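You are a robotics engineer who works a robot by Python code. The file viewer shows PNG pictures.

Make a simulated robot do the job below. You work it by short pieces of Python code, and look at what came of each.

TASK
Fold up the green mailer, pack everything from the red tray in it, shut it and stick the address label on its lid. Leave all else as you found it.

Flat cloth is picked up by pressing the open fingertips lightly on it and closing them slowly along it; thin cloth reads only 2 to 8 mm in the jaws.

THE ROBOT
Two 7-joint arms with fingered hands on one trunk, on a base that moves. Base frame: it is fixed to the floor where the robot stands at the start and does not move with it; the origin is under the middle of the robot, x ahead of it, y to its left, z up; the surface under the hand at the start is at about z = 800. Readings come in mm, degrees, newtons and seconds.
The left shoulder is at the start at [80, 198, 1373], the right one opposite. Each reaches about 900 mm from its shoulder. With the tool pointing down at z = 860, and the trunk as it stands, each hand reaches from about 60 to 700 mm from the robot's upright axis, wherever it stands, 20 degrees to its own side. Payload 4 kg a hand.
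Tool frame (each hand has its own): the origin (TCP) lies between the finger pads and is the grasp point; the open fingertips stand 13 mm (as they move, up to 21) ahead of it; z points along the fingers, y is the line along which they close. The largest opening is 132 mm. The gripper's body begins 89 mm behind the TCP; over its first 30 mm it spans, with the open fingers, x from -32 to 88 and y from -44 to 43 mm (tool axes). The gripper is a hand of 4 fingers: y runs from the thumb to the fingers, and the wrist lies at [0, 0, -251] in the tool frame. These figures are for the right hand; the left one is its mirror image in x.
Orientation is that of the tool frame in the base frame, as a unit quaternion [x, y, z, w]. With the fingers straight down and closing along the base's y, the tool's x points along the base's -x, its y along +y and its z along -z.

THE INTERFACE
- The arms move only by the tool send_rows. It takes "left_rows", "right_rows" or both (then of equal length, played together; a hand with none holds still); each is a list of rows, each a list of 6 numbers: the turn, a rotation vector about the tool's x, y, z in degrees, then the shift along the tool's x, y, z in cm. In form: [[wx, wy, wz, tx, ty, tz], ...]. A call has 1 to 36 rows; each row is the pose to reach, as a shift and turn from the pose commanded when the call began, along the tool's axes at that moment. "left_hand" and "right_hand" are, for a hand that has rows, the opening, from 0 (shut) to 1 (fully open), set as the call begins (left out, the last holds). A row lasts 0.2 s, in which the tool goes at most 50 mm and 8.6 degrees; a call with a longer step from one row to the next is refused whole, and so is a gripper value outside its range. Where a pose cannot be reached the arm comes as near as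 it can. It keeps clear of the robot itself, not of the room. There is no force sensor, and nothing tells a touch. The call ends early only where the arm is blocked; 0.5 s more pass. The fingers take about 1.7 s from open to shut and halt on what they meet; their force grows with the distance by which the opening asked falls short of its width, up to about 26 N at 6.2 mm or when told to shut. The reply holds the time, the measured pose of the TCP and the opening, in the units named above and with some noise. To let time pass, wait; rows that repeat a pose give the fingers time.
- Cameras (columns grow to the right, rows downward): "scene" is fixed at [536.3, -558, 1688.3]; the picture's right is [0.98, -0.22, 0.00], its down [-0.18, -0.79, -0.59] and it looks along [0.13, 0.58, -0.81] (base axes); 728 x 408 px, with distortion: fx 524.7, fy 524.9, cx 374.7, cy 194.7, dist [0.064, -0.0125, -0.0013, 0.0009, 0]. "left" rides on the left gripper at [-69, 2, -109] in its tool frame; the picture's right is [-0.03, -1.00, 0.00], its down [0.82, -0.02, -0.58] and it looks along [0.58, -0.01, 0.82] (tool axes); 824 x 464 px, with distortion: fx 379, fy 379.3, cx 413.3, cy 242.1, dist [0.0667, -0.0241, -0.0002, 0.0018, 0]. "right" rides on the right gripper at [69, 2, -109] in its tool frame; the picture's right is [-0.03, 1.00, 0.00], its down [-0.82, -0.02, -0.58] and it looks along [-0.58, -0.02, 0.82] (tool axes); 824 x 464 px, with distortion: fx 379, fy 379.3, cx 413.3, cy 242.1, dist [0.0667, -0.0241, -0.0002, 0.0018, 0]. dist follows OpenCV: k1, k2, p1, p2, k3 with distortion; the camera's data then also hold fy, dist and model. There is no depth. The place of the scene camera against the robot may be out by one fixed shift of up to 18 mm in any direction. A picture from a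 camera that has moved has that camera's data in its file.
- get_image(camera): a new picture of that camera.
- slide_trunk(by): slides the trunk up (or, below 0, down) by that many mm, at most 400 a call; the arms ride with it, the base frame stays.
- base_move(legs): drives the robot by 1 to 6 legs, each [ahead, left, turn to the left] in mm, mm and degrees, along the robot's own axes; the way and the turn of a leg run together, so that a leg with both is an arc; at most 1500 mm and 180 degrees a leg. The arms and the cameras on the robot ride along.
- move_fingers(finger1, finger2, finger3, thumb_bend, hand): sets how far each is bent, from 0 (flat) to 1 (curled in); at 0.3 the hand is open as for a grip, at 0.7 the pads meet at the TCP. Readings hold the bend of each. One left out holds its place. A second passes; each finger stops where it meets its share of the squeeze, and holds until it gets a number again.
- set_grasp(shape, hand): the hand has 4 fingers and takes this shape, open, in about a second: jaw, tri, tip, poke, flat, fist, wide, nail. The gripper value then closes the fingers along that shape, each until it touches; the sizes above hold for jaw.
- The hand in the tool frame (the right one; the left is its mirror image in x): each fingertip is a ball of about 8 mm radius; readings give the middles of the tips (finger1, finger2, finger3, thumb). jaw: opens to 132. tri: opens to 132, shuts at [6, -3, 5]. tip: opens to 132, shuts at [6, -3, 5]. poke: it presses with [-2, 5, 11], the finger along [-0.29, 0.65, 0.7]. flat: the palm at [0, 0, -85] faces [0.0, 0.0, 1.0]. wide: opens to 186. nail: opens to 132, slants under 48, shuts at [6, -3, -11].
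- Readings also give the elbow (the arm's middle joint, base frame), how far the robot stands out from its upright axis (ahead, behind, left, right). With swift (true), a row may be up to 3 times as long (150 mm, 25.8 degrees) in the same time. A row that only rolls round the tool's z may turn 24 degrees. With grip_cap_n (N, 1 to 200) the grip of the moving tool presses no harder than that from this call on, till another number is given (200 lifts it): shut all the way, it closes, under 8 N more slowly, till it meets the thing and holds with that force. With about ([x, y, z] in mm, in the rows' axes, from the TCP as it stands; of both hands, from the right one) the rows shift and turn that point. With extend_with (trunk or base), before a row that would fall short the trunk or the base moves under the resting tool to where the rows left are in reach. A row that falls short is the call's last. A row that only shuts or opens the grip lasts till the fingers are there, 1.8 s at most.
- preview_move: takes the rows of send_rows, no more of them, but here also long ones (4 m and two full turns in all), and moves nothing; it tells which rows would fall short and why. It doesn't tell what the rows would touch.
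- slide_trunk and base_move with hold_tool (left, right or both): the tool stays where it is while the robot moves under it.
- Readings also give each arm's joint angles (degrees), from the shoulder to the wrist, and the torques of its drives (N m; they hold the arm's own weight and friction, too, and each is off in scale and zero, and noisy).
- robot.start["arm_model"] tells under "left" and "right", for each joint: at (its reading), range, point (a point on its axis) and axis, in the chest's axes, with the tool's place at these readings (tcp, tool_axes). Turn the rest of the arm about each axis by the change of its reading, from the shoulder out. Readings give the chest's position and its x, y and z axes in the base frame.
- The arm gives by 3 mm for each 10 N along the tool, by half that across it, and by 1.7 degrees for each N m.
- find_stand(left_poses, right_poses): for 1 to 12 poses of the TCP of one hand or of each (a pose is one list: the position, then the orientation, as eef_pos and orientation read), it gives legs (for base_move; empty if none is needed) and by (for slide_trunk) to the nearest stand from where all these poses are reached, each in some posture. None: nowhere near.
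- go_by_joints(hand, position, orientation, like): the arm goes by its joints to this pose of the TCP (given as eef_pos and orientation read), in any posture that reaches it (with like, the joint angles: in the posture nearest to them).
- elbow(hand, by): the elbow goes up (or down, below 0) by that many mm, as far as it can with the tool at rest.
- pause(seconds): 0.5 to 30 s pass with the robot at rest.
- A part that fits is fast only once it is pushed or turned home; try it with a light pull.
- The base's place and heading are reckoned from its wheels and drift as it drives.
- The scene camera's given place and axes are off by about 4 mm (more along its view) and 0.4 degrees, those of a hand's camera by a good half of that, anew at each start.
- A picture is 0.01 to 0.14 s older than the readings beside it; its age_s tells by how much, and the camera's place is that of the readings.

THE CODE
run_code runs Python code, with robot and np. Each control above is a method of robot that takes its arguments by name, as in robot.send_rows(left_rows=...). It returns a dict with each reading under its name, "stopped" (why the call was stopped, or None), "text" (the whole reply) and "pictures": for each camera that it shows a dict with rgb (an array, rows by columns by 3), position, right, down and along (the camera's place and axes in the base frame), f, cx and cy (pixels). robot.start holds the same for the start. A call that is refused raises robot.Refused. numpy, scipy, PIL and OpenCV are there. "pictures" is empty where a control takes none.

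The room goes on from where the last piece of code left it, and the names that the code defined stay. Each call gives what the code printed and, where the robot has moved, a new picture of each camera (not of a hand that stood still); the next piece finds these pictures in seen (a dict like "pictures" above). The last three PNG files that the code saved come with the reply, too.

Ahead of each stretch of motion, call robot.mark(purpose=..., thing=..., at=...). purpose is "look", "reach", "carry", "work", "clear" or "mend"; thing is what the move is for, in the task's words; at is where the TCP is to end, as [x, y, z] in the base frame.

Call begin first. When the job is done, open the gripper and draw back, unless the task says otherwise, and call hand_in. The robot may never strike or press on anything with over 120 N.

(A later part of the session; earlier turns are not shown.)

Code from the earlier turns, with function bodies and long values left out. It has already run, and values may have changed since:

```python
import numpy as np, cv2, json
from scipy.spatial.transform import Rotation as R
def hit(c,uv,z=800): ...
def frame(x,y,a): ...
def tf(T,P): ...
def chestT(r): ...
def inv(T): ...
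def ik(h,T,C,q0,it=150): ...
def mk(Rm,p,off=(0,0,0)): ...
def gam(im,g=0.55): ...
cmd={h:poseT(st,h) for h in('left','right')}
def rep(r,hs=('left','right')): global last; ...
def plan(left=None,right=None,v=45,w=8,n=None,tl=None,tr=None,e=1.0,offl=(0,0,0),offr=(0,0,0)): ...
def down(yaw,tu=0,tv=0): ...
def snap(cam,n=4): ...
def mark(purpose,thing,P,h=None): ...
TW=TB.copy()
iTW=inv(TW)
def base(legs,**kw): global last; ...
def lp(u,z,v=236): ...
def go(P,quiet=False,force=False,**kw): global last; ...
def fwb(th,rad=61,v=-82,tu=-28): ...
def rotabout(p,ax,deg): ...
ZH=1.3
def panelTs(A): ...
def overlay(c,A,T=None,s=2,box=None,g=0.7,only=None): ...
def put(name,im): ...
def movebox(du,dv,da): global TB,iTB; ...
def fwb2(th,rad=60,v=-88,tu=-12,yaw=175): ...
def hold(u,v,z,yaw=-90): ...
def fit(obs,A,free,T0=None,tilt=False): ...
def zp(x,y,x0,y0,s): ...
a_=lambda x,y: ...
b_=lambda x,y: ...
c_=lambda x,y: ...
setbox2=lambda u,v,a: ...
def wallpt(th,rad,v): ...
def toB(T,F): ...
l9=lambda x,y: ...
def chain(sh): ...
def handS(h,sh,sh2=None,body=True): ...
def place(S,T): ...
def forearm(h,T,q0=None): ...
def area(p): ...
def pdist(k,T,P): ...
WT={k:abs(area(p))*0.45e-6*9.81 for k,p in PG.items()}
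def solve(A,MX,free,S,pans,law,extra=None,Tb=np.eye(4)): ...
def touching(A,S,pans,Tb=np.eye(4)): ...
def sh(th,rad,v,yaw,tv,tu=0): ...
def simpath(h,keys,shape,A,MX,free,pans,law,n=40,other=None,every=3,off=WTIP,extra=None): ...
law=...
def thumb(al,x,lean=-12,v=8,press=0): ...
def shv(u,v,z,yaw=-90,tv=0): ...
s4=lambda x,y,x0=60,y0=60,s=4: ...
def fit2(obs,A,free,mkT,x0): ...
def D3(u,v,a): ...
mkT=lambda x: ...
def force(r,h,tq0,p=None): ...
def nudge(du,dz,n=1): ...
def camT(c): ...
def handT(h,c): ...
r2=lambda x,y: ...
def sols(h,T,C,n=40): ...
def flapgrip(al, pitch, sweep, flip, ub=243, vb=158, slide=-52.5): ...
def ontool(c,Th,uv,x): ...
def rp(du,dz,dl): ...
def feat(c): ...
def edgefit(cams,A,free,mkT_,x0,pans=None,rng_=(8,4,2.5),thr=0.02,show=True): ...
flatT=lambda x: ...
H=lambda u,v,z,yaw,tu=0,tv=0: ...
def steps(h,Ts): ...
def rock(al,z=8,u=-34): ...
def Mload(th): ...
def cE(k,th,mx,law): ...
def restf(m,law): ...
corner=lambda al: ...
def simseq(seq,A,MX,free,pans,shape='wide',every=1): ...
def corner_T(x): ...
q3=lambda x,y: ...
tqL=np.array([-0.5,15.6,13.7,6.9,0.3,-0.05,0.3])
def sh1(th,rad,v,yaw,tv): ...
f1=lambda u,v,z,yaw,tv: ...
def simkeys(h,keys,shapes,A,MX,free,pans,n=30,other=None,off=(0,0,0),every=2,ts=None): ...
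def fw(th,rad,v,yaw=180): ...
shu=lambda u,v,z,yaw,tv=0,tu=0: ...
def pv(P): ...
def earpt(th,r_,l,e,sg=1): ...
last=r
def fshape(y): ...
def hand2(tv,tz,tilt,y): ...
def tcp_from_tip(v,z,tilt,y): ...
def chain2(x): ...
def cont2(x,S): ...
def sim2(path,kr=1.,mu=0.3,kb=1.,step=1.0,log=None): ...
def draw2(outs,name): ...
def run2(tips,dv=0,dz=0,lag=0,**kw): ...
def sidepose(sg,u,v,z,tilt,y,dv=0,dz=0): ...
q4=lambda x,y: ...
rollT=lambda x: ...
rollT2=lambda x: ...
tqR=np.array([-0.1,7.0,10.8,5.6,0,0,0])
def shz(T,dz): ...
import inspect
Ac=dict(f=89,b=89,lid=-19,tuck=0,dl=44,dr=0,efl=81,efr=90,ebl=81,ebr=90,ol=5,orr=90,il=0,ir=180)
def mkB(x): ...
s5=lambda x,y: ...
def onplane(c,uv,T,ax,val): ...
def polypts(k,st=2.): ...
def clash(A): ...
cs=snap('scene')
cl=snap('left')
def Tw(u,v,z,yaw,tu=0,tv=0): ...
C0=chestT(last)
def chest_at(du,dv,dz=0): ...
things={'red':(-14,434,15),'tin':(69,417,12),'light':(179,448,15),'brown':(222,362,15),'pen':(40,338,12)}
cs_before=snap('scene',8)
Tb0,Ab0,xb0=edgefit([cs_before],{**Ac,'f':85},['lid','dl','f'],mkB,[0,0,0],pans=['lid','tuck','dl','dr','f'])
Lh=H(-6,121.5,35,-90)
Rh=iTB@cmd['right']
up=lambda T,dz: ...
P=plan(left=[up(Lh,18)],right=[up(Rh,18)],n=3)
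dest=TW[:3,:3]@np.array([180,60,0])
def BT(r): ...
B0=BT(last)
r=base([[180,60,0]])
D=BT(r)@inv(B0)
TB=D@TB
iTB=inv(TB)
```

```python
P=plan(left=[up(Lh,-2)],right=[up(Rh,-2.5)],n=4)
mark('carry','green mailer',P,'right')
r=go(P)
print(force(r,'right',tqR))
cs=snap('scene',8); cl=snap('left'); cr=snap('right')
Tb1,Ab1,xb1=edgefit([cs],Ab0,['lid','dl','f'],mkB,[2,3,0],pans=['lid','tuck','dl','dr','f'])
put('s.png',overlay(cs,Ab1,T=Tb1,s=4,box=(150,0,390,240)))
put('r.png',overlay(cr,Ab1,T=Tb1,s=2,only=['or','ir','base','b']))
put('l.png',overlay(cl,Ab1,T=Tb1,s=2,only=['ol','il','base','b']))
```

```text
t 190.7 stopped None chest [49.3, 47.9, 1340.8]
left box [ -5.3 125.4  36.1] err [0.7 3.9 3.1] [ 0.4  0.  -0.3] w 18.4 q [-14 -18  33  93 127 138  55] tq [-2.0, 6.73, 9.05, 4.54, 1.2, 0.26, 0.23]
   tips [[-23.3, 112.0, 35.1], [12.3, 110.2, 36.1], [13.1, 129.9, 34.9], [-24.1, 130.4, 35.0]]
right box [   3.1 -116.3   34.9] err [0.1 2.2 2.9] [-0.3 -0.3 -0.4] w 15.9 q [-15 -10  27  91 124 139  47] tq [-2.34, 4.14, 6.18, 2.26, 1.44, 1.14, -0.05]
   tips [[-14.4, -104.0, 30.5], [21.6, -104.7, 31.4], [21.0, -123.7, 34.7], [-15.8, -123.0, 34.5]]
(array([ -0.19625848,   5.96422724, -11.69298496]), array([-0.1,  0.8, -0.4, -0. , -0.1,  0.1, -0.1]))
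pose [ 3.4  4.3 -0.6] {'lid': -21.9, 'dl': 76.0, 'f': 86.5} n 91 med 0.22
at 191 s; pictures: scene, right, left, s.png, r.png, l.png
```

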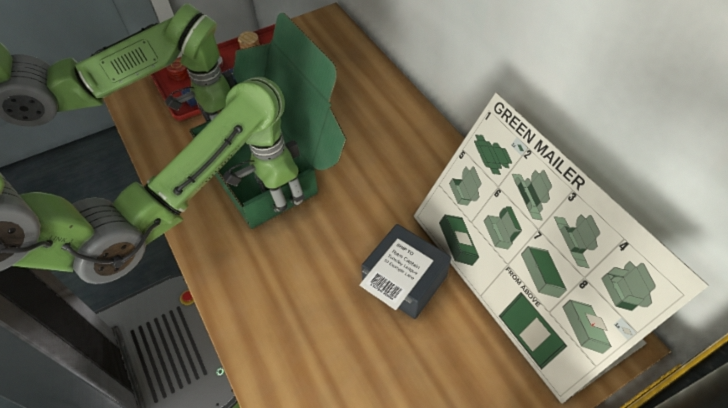

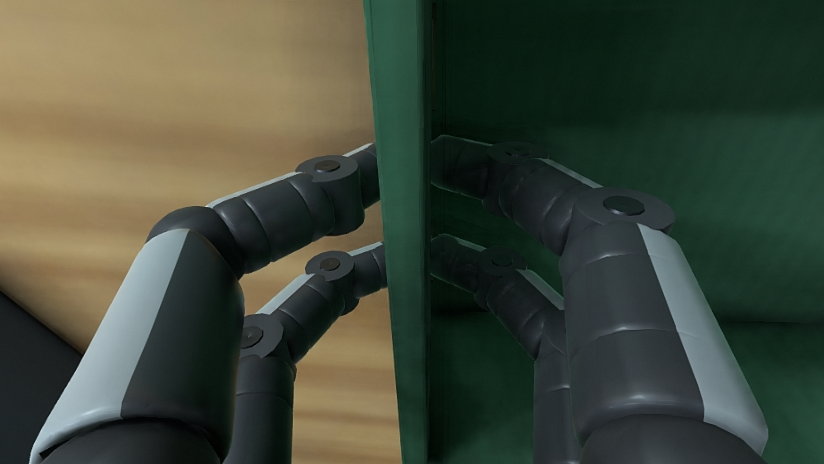

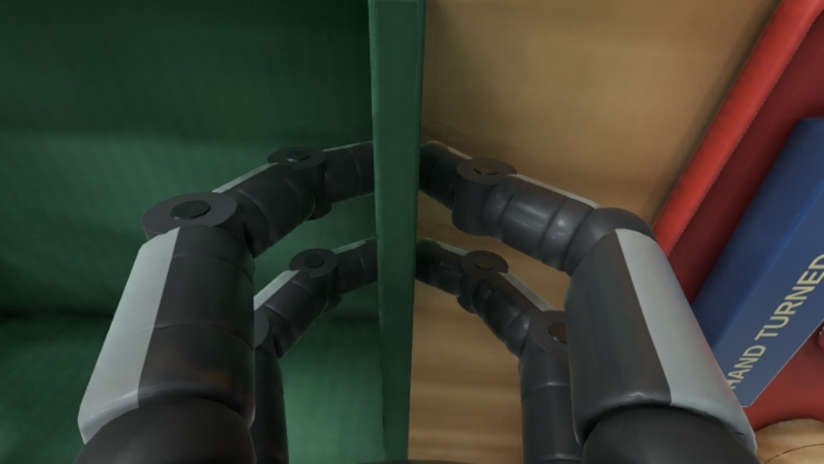

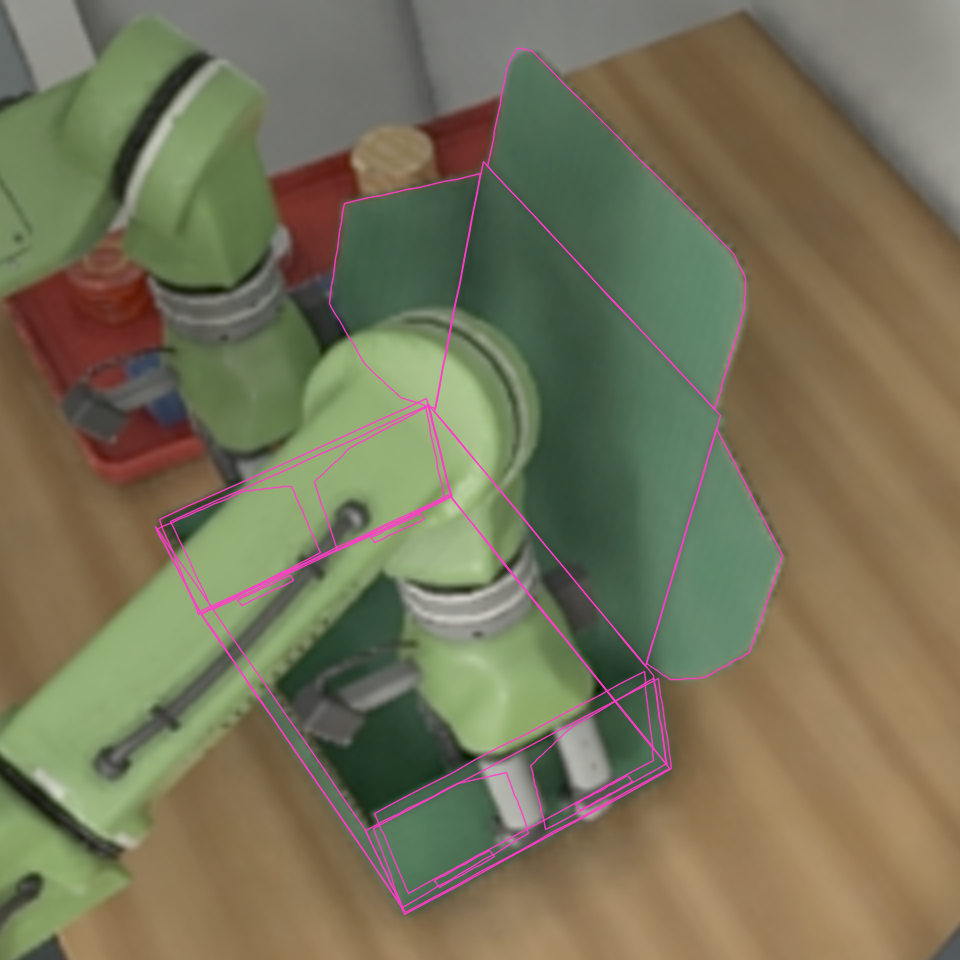

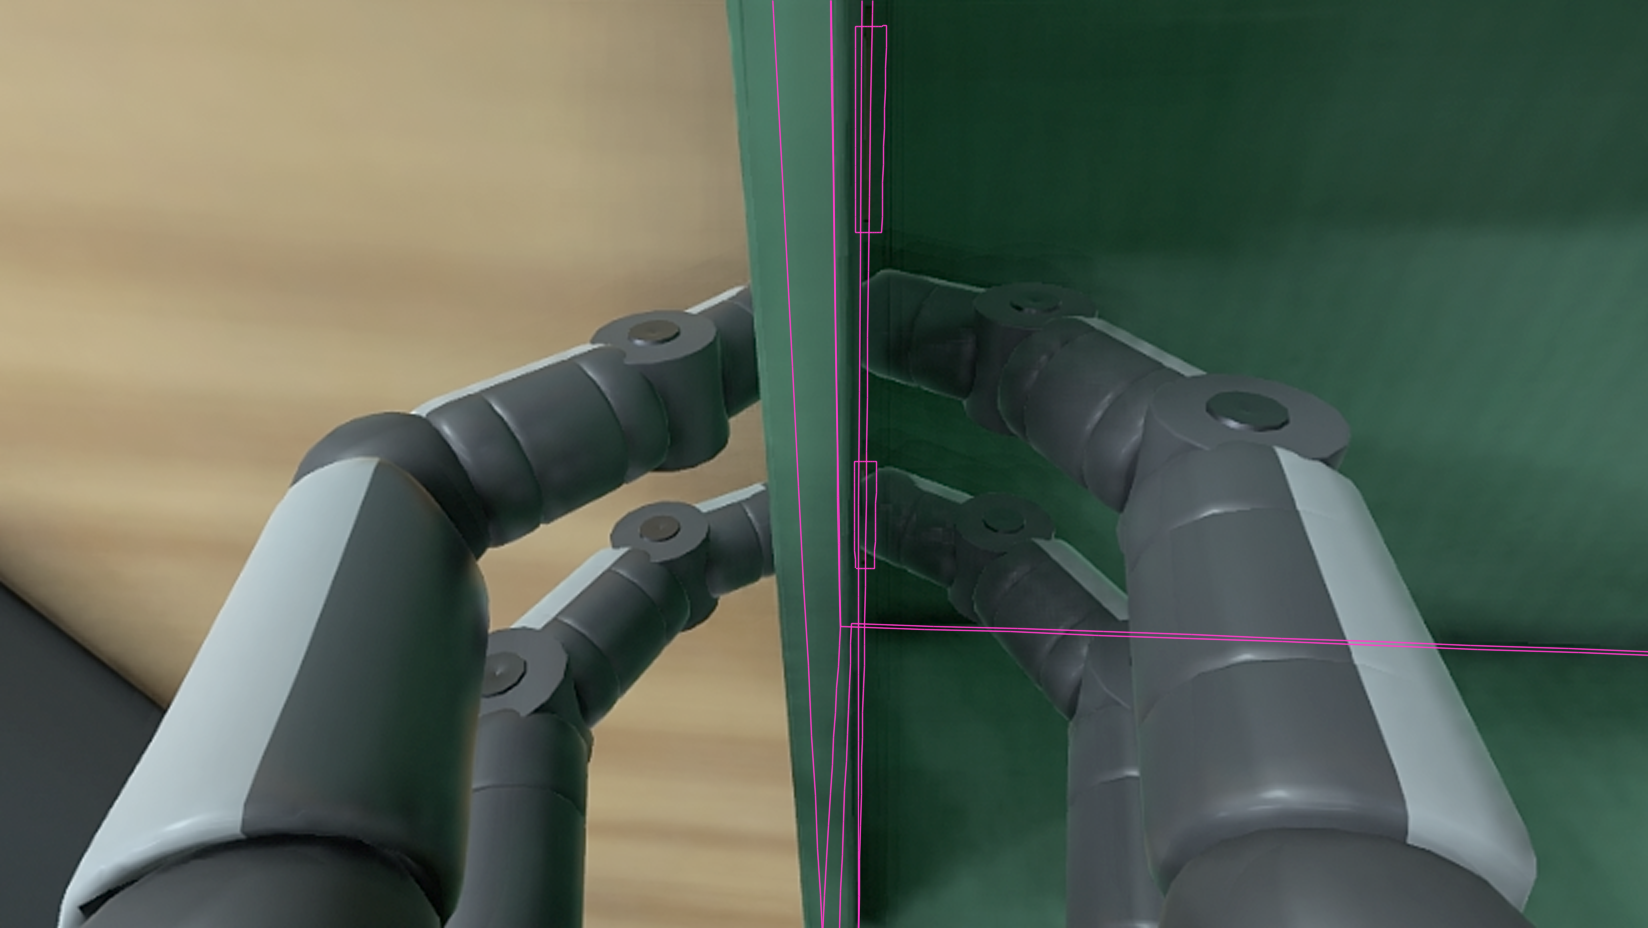

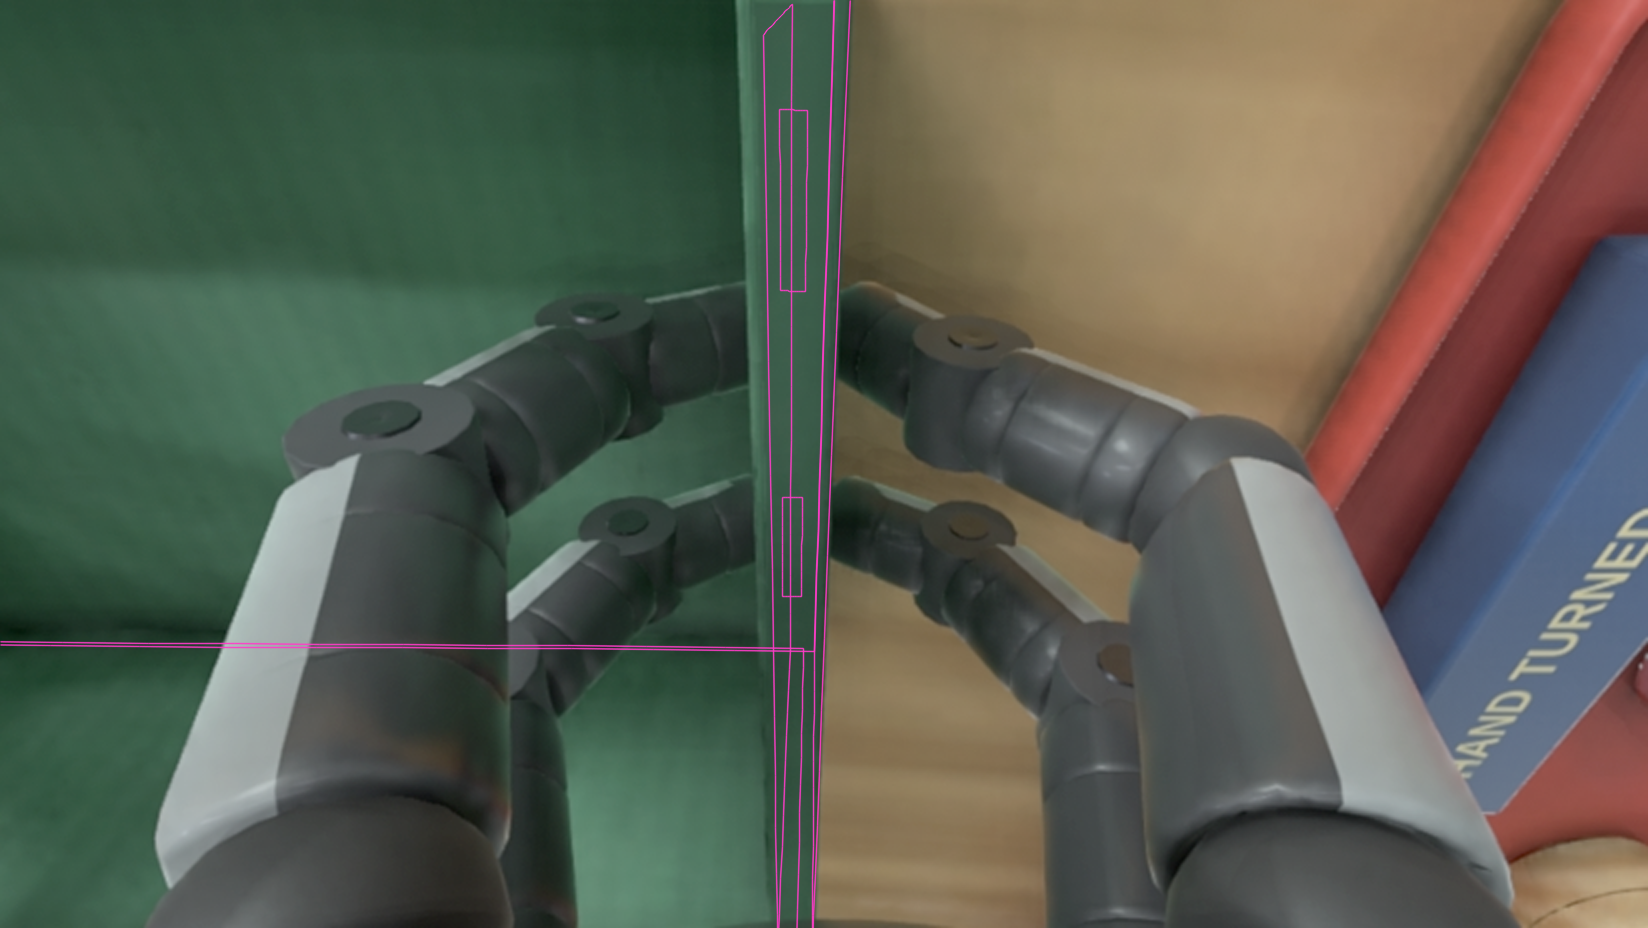

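```python
movebox(2.2,3.2,-0.6)
Ac=dict(Ab1)
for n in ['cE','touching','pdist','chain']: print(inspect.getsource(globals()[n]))
print(law); print(WT); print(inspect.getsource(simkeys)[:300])
for nm,uv in [('card bottom-left',(414,216)),('card top-left',(496,93))]:
    print(nm,[tf(iTB,hit(cs,uv,800+z)).round().tolist() for z in (0,150,200)])
for uv in [(361,263),(398,225),(450,257),(417,318),(360,286),(397,309)]:
    print(uv,[tf(iTB,hit(cs,uv,800+z)).round().tolist() for z in (0,65)])
print(iTB@cmd['left'],iTB@cmd['right'])
```

```text
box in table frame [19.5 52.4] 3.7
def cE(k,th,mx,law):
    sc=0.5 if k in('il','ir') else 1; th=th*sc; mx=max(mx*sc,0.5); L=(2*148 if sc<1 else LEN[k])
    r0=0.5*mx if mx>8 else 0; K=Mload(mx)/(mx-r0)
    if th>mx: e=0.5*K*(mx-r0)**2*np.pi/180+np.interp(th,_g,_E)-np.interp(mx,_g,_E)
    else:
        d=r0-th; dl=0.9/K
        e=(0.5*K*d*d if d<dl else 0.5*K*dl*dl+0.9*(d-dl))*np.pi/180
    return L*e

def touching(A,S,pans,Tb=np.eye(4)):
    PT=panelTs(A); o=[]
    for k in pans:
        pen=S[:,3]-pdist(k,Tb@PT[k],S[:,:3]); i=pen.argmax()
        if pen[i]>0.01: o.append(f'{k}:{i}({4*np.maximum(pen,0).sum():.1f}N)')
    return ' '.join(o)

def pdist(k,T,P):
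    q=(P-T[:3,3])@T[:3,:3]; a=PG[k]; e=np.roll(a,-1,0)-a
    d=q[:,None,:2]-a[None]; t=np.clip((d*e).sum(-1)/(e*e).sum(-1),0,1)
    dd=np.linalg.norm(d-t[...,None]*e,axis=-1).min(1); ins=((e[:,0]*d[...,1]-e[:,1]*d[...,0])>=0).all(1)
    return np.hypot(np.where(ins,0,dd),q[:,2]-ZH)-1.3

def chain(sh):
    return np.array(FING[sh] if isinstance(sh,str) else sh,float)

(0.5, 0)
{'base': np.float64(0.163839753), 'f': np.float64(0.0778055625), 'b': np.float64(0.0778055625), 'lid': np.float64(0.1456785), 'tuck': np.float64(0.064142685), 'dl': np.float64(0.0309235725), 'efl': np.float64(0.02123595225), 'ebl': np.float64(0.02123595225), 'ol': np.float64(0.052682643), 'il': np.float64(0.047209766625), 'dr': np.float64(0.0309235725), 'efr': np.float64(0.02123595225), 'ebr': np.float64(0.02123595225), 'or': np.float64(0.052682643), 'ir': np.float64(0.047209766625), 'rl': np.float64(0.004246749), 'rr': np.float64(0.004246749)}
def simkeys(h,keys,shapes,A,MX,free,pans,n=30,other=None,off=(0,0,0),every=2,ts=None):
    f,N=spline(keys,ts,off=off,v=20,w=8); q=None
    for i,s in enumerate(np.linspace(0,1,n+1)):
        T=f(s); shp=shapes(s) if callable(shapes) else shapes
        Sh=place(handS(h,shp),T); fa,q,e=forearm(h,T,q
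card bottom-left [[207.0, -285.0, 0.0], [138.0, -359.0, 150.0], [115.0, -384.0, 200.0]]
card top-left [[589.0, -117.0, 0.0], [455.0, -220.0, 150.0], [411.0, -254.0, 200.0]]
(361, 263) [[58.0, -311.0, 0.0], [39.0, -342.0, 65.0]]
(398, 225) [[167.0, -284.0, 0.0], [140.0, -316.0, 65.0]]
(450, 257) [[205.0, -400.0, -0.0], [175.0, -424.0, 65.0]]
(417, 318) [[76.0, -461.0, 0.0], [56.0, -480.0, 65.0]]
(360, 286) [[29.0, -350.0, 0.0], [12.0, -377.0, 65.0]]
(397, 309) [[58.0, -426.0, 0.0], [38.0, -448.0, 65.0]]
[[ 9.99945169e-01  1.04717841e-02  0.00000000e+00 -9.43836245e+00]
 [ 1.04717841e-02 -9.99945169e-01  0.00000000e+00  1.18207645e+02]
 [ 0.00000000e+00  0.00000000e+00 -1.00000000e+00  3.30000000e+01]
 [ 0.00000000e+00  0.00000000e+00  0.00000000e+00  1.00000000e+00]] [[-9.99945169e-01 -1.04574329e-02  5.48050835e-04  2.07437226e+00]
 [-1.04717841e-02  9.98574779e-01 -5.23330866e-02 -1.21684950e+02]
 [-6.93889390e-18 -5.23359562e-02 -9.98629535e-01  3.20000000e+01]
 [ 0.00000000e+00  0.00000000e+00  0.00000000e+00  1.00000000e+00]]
at 191 s; pictures: none, as the robot has not moved
```

```python
OFF=(-18,102,-13)
def RT(u,v,z,tu=0,tv=0,yaw=90): return mk(down(yaw,tu,tv),[u,v,z],OFF)
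arc=[RT(119,-186,130,8),RT(117,-162,130,8),RT(98,-161,130,6),RT(74,-159,130,3),RT(55,-148,130),RT(43,-128,130),RT(41,-108,130),RT(46,-86,130),RT(60,-68,130),RT(78,-60,130),RT(92,-58,130),RT(104,-58,130)]
A1={**Ac,'lid':-22,'dr':0}
_cE=cE
def cE(k,th,mx,law):
    if k=='lid':
        d=abs(th+22); K=KL; M=0.9*220
        return (0.5*K*d*d if d<M/K else 0.5*M*M/K+M*(d-M/K))*np.pi/180
    return _cE(k,th,mx,law)
for KL in (6,20):
    print('KL',KL)
    simkeys('right',arc,'wide',dict(A1),{'dr':0},['lid','dr'],['lid','dr','tuck'],n=33,off=OFF,every=3)
```

```text
KL 6
0 [ 119. -186.  130.] {'lid': -24, 'dr': 0}  ik 0 q5 110 zmin 122 gap 0
3 [ 118. -163.  130.] {'lid': -24, 'dr': 0}  ik 0 q5 109 zmin 122 gap 0
6 [ 101. -161.  130.] {'lid': -15, 'dr': 4} dr:22(0.6N) ik 0 q5 109 zmin 122 gap 0
9 [  80. -160.  130.] {'lid': -6, 'dr': 13} dr:27(1.9N) ik 0 q5 109 zmin 122 gap 0
12 [  61. -153.  130.] {'lid': -4, 'dr': 35} dr:27(2.5N) ik 0 q5 111 zmin 122 gap 0
15 [  47. -138.  130.] {'lid': -11, 'dr': 65} dr:27(2.3N) ik 0 q5 111 zmin 122 gap 0
18 [  42. -119.  130.] {'lid': -24, 'dr': 37}  ik 0 q5 110 zmin 122 gap 0
21 [ 42. -98. 130.] {'lid': -24, 'dr': 37}  ik 0 q5 109 zmin 122 gap 0
24 [ 49. -79. 130.] {'lid': -24, 'dr': 37}  ik 0 q5 109 zmin 122 gap 0
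27 [ 64. -65. 130.] {'lid': -24, 'dr': 37}  ik 0 q5 110 zmin 122 gap 0
30 [ 84. -59. 130.] {'lid': -24, 'dr': 37}  ik 0 q5 111 zmin 122 gap 0
33 [104. -58. 130.] {'lid': -35, 'dr': 37} lid:27(1.1N) ik 0 q5 113 zmin 122 gap 0
KL 20
0 [ 119. -186.  130.] {'lid': -22, 'dr': 0}  ik 0 q5 110 zmin 122 gap 0
3 [ 118. -163.  130.] {'lid': -22, 'dr': 0}  ik 0 q5 109 zmin 122 gap 0
6 [ 101. -161.  130.] {'lid': -18, 'dr': 8} dr:22(1.0N) ik 0 q5 109 zmin 122 gap 0
9 [  80. -160.  130.] {'lid': -17, 'dr': 25} dr:27(2.1N) ik 0 q5 109 zmin 122 gap 0
12 [  61. -153.  130.] {'lid': -19, 'dr': 46} dr:27(2.3N) ik 0 q5 111 zmin 122 gap 0
15 [  47. -138.  130.] {'lid': -22, 'dr': 27}  ik 0 q5 111 zmin 122 gap 0
18 [  42. -119.  130.] {'lid': -22, 'dr': 27}  ik 0 q5 110 zmin 122 gap 0
21 [ 42. -98. 130.] {'lid': -22, 'dr': 27}  ik 0 q5 109 zmin 122 gap 0
24 [ 49. -79. 130.] {'lid': -22, 'dr': 27}  ik 0 q5 109 zmin 122 gap 0
27 [ 64. -65. 130.] {'lid': -22, 'dr': 27}  ik 0 q5 110 zmin 122 gap 0
30 [ 84. -59. 130.] {'lid': -22, 'dr': 27}  ik 0 q5 111 zmin 122 gap 0
33 [104. -58. 130.] {'lid': -35, 'dr': 27} lid:27(3.1N) ik 0 q5 113 zmin 122 gap 0
at 191 s; pictures: none, as the robot has not moved
```

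```python
def flap_pt(sg,phi,lid,a=68,d=46,out=9.3):
    k='dl' if sg>0 else 'dr'; PT=panelTs({**A1,'lid':lid,k:phi})
    return tf(PT[k],[152+a,sg*(110+d),ZH-out])
sched=[(0,-18,50),(20,-12,49),(45,-12,46),(70,-17,45),(95,-23,45),(120,-27,45),(145,-30,46),(165,-33,48),(178,-36,48)]
pts=[flap_pt(-1,p,l,d=d) for p,l,d in sched]; print(np.round(pts))
arc=[RT(123,-190,138,8),RT(121,-163,138,8)]+[RT(*p,tu) for p,tu in zip(pts,[7,5,3,0,0,0,0,0,0])]
for KL in (4,8,20):
    print('KL',KL)
    simkeys('right',arc,'wide',dict(A1),{'dr':0},['lid','dr'],['lid','dr','tuck'],n=39,off=OFF,every=3)
```

```text
[[ 107. -160.  138.]
 [  83. -159.  144.]
 [  66. -149.  148.]
 [  59. -134.  153.]
 [  62. -115.  157.]
 [  69.  -96.  157.]
 [  82.  -78.  152.]
 [  96.  -66.  145.]
 [ 108.  -62.  138.]]
KL 4
0 [ 123. -190.  138.] {'lid': -25, 'dr': 0}  ik 0 q5 109 zmin 130 gap 0
3 [ 122. -171.  138.] {'lid': -25, 'dr': 0}  ik 0 q5 109 zmin 130 gap 0
6 [ 119. -162.  138.] {'lid': -23, 'dr': 0} dr:22(0.1N) ik 0 q5 108 zmin 130 gap 0
9 [ 102. -160.  139.] {'lid': -14, 'dr': 3} dr:22(0.5N) ik 0 q5 107 zmin 131 gap 0
12 [  87. -159.  143.] {'lid': -5, 'dr': 6} dr:23(0.9N) ik 0 q5 106 zmin 135 gap 0
15 [  73. -155.  146.] {'lid': 5, 'dr': 8} dr:27(1.5N) ik 0 q5 105 zmin 138 gap 0
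18 [  63. -144.  150.] {'lid': 14, 'dr': 8} dr:27(3.4N) ik 0 q5 106 zmin 142 gap 0
21 [  60. -130.  154.] {'lid': 17, 'dr': 5} dr:27(5.0N) ik 0 q5 106 zmin 146 gap 0
24 [  62. -115.  157.] {'lid': 17, 'dr': 4} dr:27(3.4N) ik 0 q5 106 zmin 149 gap 0
27 [  67. -100.  157.] {'lid': 13, 'dr': 4} lid:27(1.7N) ik 0 q5 106 zmin 149 gap 0
30 [ 74. -87. 155.] {'lid': 9, 'dr': 4} lid:27(1.5N) ik 0 q5 106 zmin 147 gap 0
33 [ 84. -75. 151.] {'lid': 3, 'dr': 4} lid:18(0.5N) dr:18(0.3N) ik 0 q5 107 zmin 143 gap 0
36 [ 95. -66. 145.] {'lid': -3, 'dr': 5} dr:15(0.6N) ik 0 q5 109 zmin 137 gap 0
39 [108. -62. 138.] {'lid': -8, 'dr': 5} dr:14(0.4N) ik 0 q5 112 zmin 130 gap 0
KL 8
0 [ 123. -190.  138.] {'lid': -23, 'dr': 0}  ik 0 q5 109 zmin 130 gap 0
3 [ 122. -171.  138.] {'lid': -23, 'dr': 0}  ik 0 q5 109 zmin 130 gap 0
6 [ 119. -162.  138.] {'lid': -22, 'dr': 0} dr:22(0.1N) ik 0 q5 108 zmin 130 gap 0
9 [ 102. -160.  139.] {'lid': -15, 'dr': 5} dr:22(0.7N) ik 0 q5 107 zmin 131 gap 0
12 [  87. -159.  143.] {'lid': -9, 'dr': 11} dr:23(1.4N) ik 0 q5 106 zmin 135 gap 0
15 [  73. -155.  146.] {'lid': -2, 'dr': 20} dr:27(2.4N) ik 0 q5 105 zmin 138 gap 0
18 [  63. -144.  150.] {'lid': 6, 'dr': 24} dr:27(6.4N) ik 0 q5 106 zmin 142 gap 0
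21 [  60. -130.  154.] {'lid': 16, 'dr': 9} dr:27(11.6N) ik 0 q5 106 zmin 146 gap 0
24 [  62. -115.  157.] {'lid': 16, 'dr': 5} lid:27(0.8N) dr:27(7.4N) ik 0 q5 106 zmin 149 gap 0
27 [  67. -100.  157.] {'lid': 13, 'dr': 8} lid:27(4.7N) dr:3(1.6N) ik 0 q5 106 zmin 149 gap 0
30 [ 74. -87. 155.] {'lid': 8, 'dr': 13} lid:27(2.4N) ik 0 q5 106 zmin 147 gap 0
33 [ 84. -75. 151.] {'lid': 3, 'dr': 13} lid:18(1.2N) dr:18(0.6N) ik 0 q5 107 zmin 143 gap 0
36 [ 95. -66. 145.] {'lid': -3, 'dr': 13} lid:16(0.7N) dr:16(0.6N) ik 0 q5 109 zmin 137 gap 0
39 [108. -62. 138.] {'lid': -9, 'dr': 13} dr:15(1.5N) ik 0 q5 112 zmin 130 gap 0
KL 20
0 [ 123. -190.  138.] {'lid': -22, 'dr': 0}  ik 0 q5 109 zmin 130 gap 0
3 [ 122. -171.  138.] {'lid': -22, 'dr': 0}  ik 0 q5 109 zmin 130 gap 0
6 [ 119. -162.  138.] {'lid': -22, 'dr': 0}  ik 0 q5 108 zmin 130 gap 0
9 [ 102. -160.  139.] {'lid': -18, 'dr': 8} dr:22(1.1N) ik 0 q5 107 zmin 131 gap 0
12 [  87. -159.  143.] {'lid': -15, 'dr': 20} dr:23(1.9N) ik 0 q5 106 zmin 135 gap 0
15 [  73. -155.  146.] {'lid': -16, 'dr': 37} dr:27(2.4N) ik 0 q5 105 zmin 138 gap 0
18 [  63. -144.  150.] {'lid': -18, 'dr': 56} dr:27(2.5N) ik 0 q5 106 zmin 142 gap 0
21 [  60. -130.  154.] {'lid': -20, 'dr': 76} dr:27(2.7N) ik 0 q5 106 zmin 146 gap 0
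24 [  62. -115.  157.] {'lid': -23, 'dr': 95} dr:27(2.9N) ik 0 q5 106 zmin 149 gap 0
27 [  67. -100.  157.] {'lid': -26, 'dr': 113} dr:27(3.0N) ik 0 q5 106 zmin 149 gap 0
30 [ 74. -87. 155.] {'lid': -29, 'dr': 130} dr:27(3.0N) ik 0 q5 106 zmin 147 gap 0
33 [ 84. -75. 151.] {'lid': -31, 'dr': 147} dr:27(3.0N) ik 0 q5 107 zmin 143 gap 0
36 [ 95. -66. 145.] {'lid': -35, 'dr': 161} dr:27(2.9N) ik 0 q5 109 zmin 137 gap 0
39 [108. -62. 138.] {'lid': -44, 'dr': 167} dr:27(2.8N) ik 0 q5 112 zmin 130 gap 0
at 191 s; pictures: none, as the robot has not moved
```

```python
R0=iTB@cmd['right']
WR=[H(2,-121.7,33.5,90,0,2.5),H(4,-126,60,90,0,1),RT(32,-70,104,1),RT(62,-170,128,3),RT(100,-198,137,6),RT(122,-186,138,8),RT(121,-163,138,8)]
WL=[iTB@cmd['left'],H(-9.4,118.3,33,-90.3,0,-2),H(-9.4,118,33,-90.3,0,-24),H(-9.4,118,33,-90.3,0,-24.5)]
P=plan(left=WL,right=WR,tr=[3,1.5,2,3,1.6,1.3,1.6],tl=[3.5,2,5,3.5],n=15,offr=OFF)
print(len(P['right']),pv(P))
PT=panelTs(A1)
for a in P['right']:
    T=iTB@a; S=place(handS('right','wide'),T)
    print(tf(T,OFF).round(),T[:3,3].round(),{k:int((pdist(k,PT[k],S[:,:3])-S[:,3]).min()) for k in('dr','lid','tuck','or','f')})
```

```text
15 every row is in reach
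[ 19. -19.  40.] [   2. -122.   32.] {'dr': 56, 'lid': 45, 'tuck': 81, 'or': 38, 'f': 52}
[ 19. -19.  40.] [   2. -122.   32.] {'dr': 57, 'lid': 45, 'tuck': 82, 'or': 39, 'f': 52}
[ 20. -19.  41.] [   2. -122.   33.] {'dr': 57, 'lid': 45, 'tuck': 82, 'or': 39, 'f': 53}
[ 20. -20.  47.] [   2. -122.   38.] {'dr': 57, 'lid': 44, 'tuck': 82, 'or': 44, 'f': 54}
[ 22. -24.  71.] [   4. -126.   59.] {'dr': 61, 'lid': 44, 'tuck': 86, 'or': 58, 'f': 57}
[ 26. -41.  89.] [   8. -143.   77.] {'dr': 63, 'lid': 43, 'tuck': 88, 'or': 56, 'f': 63}
[ 32. -70. 104.] [  14. -172.   91.] {'dr': 52, 'lid': 42, 'tuck': 89, 'or': 45, 'f': 73}
[  38. -104.  114.] [  20. -206.  101.] {'dr': 40, 'lid': 40, 'tuck': 99, 'or': 30, 'f': 83}
[  47. -142.  121.] [  29. -244.  109.] {'dr': 35, 'lid': 45, 'tuck': 110, 'or': 39, 'f': 97}
[  63. -171.  128.] [  44. -273.  116.] {'dr': 24, 'lid': 59, 'tuck': 115, 'or': 61, 'f': 122}
[  88. -191.  135.] [  69. -293.  124.] {'dr': 11, 'lid': 72, 'tuck': 114, 'or': 82, 'f': 155}
[ 109. -197.  138.] [  89. -299.  127.] {'dr': 13, 'lid': 78, 'tuck': 112, 'or': 90, 'f': 176}
[ 123. -184.  138.] [ 103. -286.  128.] {'dr': 8, 'lid': 66, 'tuck': 99, 'or': 82, 'f': 184}
[ 124. -170.  138.] [ 104. -272.  128.] {'dr': 5, 'lid': 52, 'tuck': 88, 'or': 73, 'f': 180}
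[ 121. -163.  138.] [ 101. -265.  128.] {'dr': 2, 'lid': 46, 'tuck': 83, 'or': 68, 'f': 176}
at 191 s; pictures: scene
```

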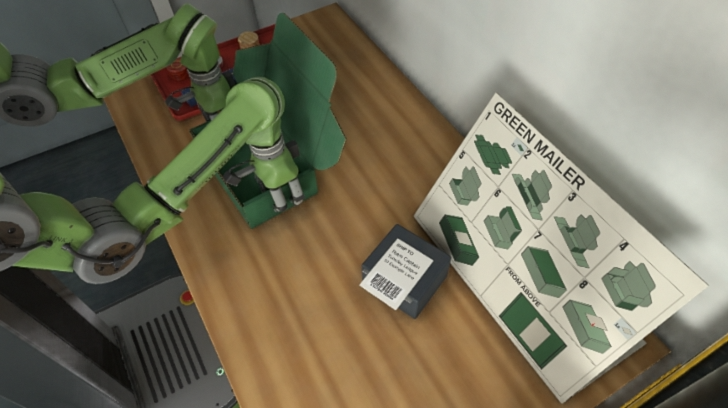

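```python
WR=[H(2,-121.7,33.5,90,0,2.5),H(4,-126,60,90,0,1),RT(32,-70,104,1),RT(62,-174,128,3),RT(102,-203,137,6),RT(122,-190,138,8),RT(121,-163,138,8)]
P=plan(left=WL,right=WR,tr=[3,1.5,2,3,1.6,1.3,1.8],tl=[3.5,2,5,3.5],n=16,offr=OFF)
mark('reach','green mailer: right dust flap',P,'right')
r=go(P,right_hand=1.0)
cs=snap('scene',8); cl=snap('left'); cr=snap('right')
Tb1,Ab1,xb1=edgefit([cs],Ac,['lid','dl','f','dr'],mkB,[0,0,0],pans=['lid','tuck','dl','dr','f'])
put('s.png',overlay(cs,Ab1,T=Tb1,s=4,box=(150,0,400,260)))
put('l.png',cv2.resize(gam(cl['rgb'],0.5),None,fx=2,fy=2,interpolation=cv2.INTER_CUBIC))
```

```text
t 194.3 stopped None chest [51.5, 48.4, 1344.4]
left box [ -8.2 118.7  37.2] err [1.2 0.7 4.2] [-0.3 -0.3 -0.4] w 18.6 q [-29 -11  34  79  96 151  53] tq [-1.53, 5.25, 7.6, 3.51, 0.37, -0.02, 0.12]
   tips [[-26.9, 105.6, 30.2], [9.5, 105.9, 30.7], [10.6, 125.5, 37.8], [-27.6, 126.0, 38.6]]
right box [  97.8 -261.8  124.5] err [-3.6  3.2 -3.1] [-0.8 -0.  -0.3] w 185.5 q [  6  10  46  53 110 156  12] tq [0.43, 13.8, 12.76, 5.2, -0.04, 0.14, -0.01]
   tips [[82.1, -160.2, 137.7], [117.6, -159.0, 133.3], [117.3, -363.6, 135.6], [79.8, -362.0, 142.7]]
pose [ 4.5 -1.  -0.6] {'lid': -20.4, 'dl': 76.4, 'f': 84.1, 'dr': 2.6} n 63 med 0.25
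at 194 s; pictures: scene, right, left, s.png, l.png
```

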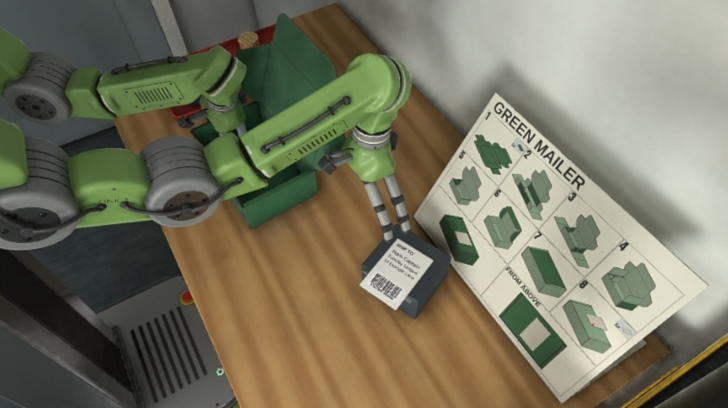

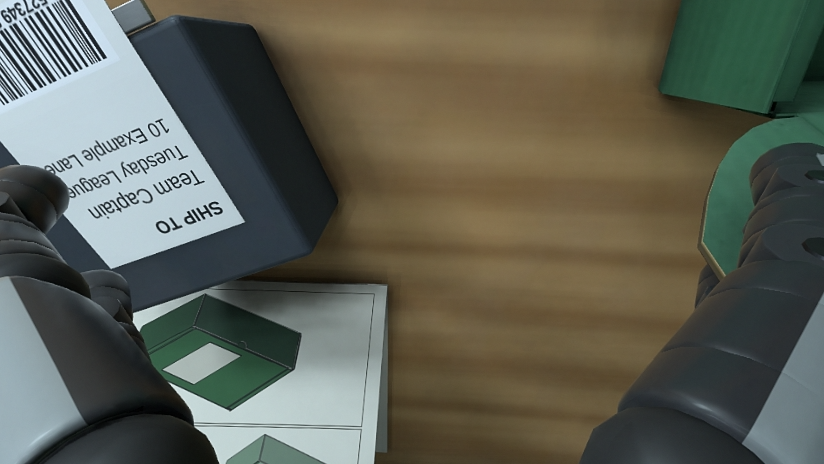

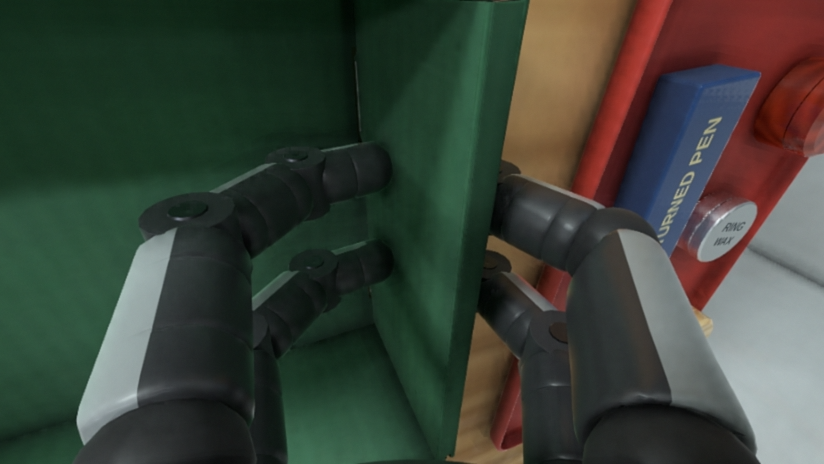

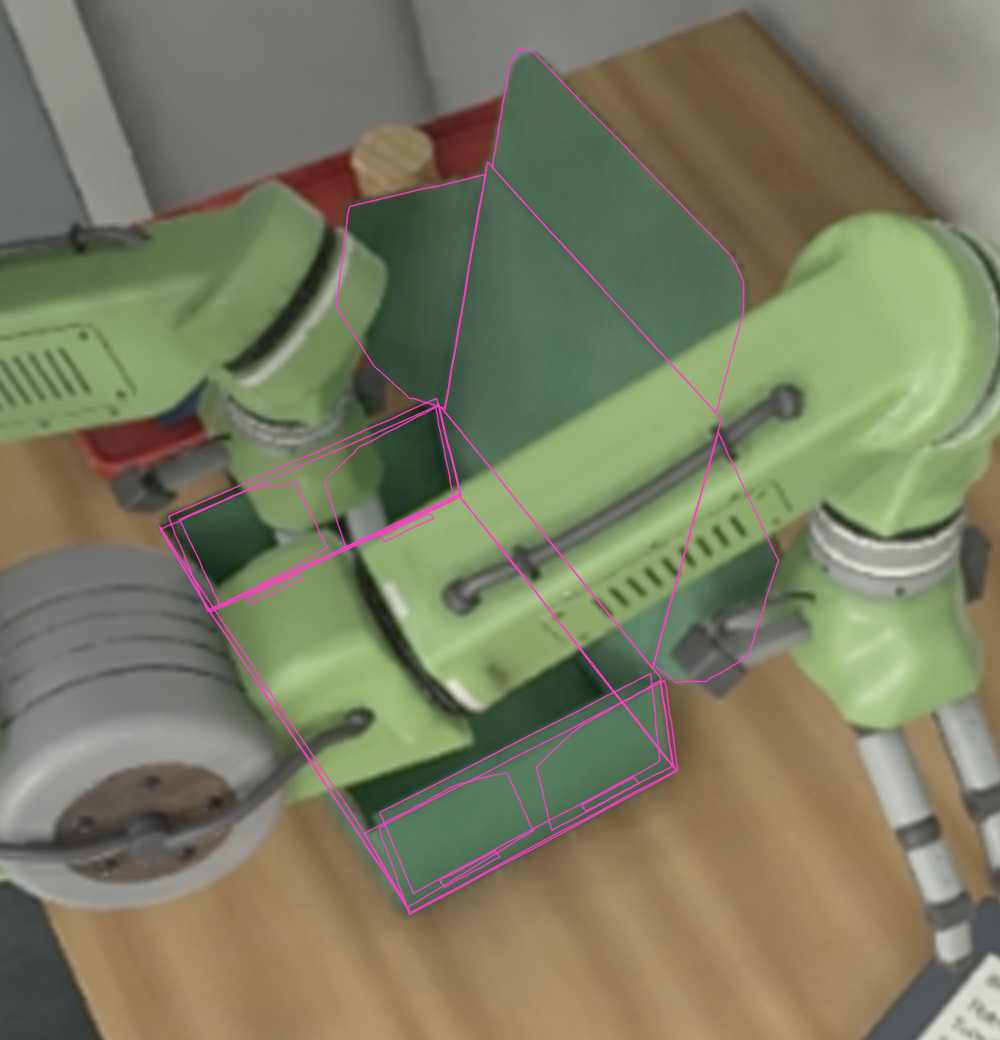

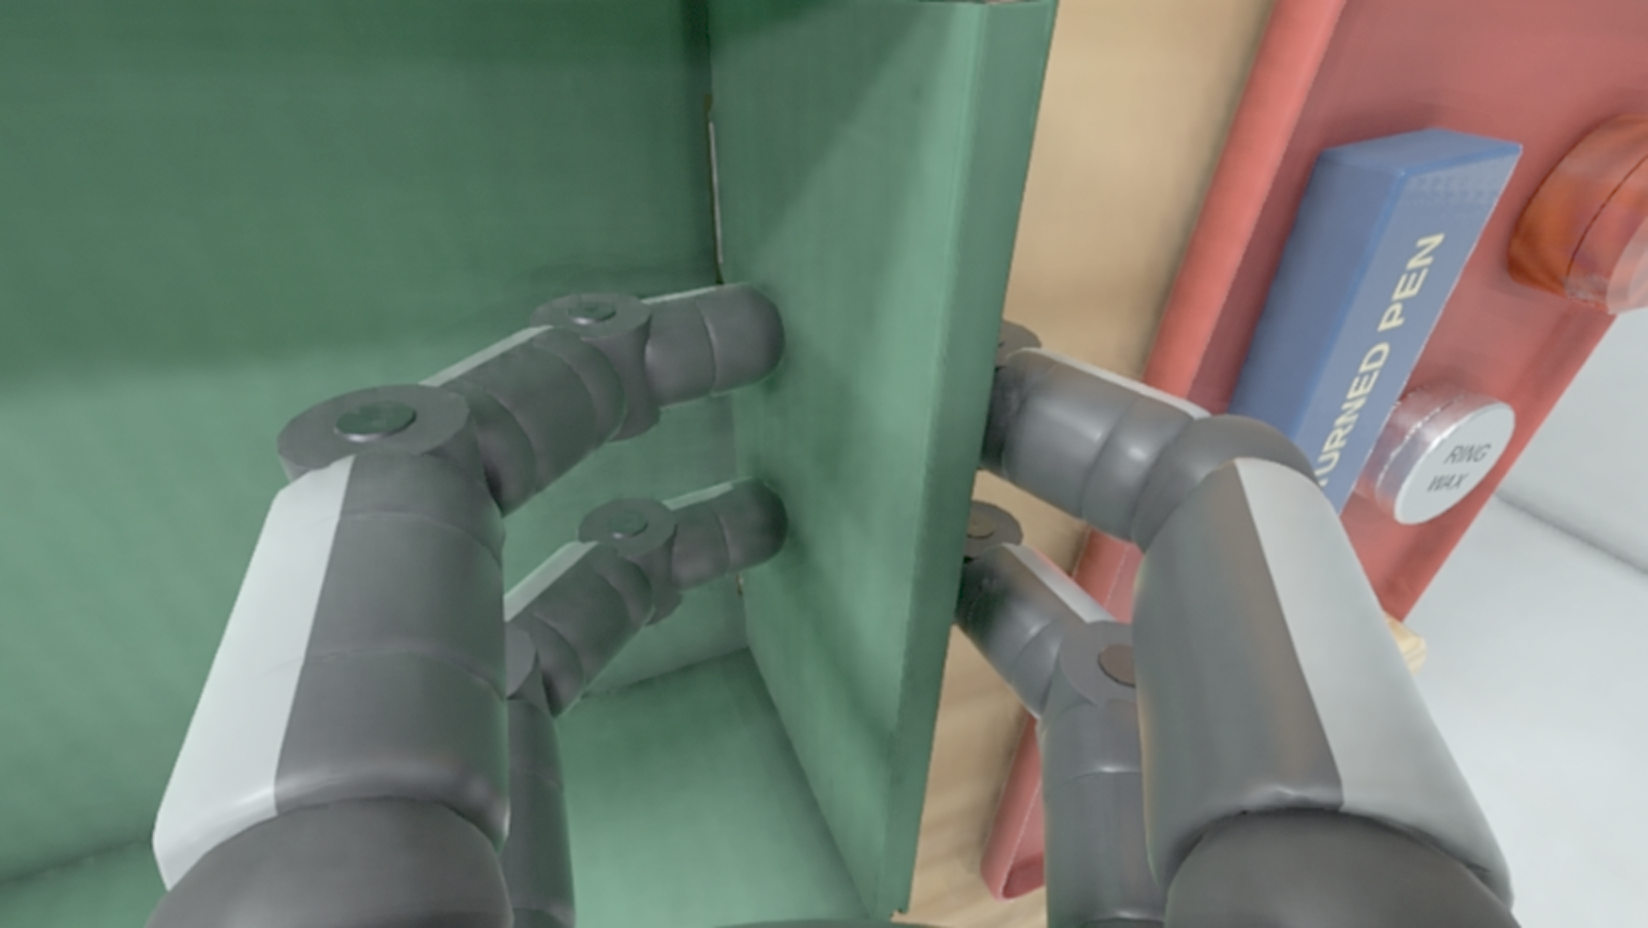

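```python
lab_views=[cr]; tray_views=[cl]
P=plan(right=[RT(98,-163,144,5),RT(76,-162,149,2)],n=4,offr=OFF)
mark('work','green mailer: right dust flap',P,'right')
r=go(P)
cs=snap('scene',8); cr=snap('right'); lab_views.append(cr)
put('s.png',overlay(cs,{**Ac,'lid':-12,'dr':30},s=4,box=(150,0,400,260)))
put('r.png',overlay(cr,{**Ac,'lid':-12,'dr':30},s=2,only=['or','dr','lid','b']))
```

```text
t 195.5 stopped None chest [51.7, 47.5, 1347.5]
right box [  55.9 -261.4  134.2] err [-1.7  2.6 -2.4] [-0.8  0.3 -0.5] w 185.1 q [  8 -11  62  60 117 150  17] tq [0.08, 10.12, 12.7, 5.51, 0.23, 0.29, -0.13]
   tips [[39.2, -159.6, 145.5], [75.0, -160.2, 143.7], [73.9, -363.2, 147.4], [36.0, -361.5, 150.7]]
at 195 s; pictures: scene, right, s.png, r.png
```

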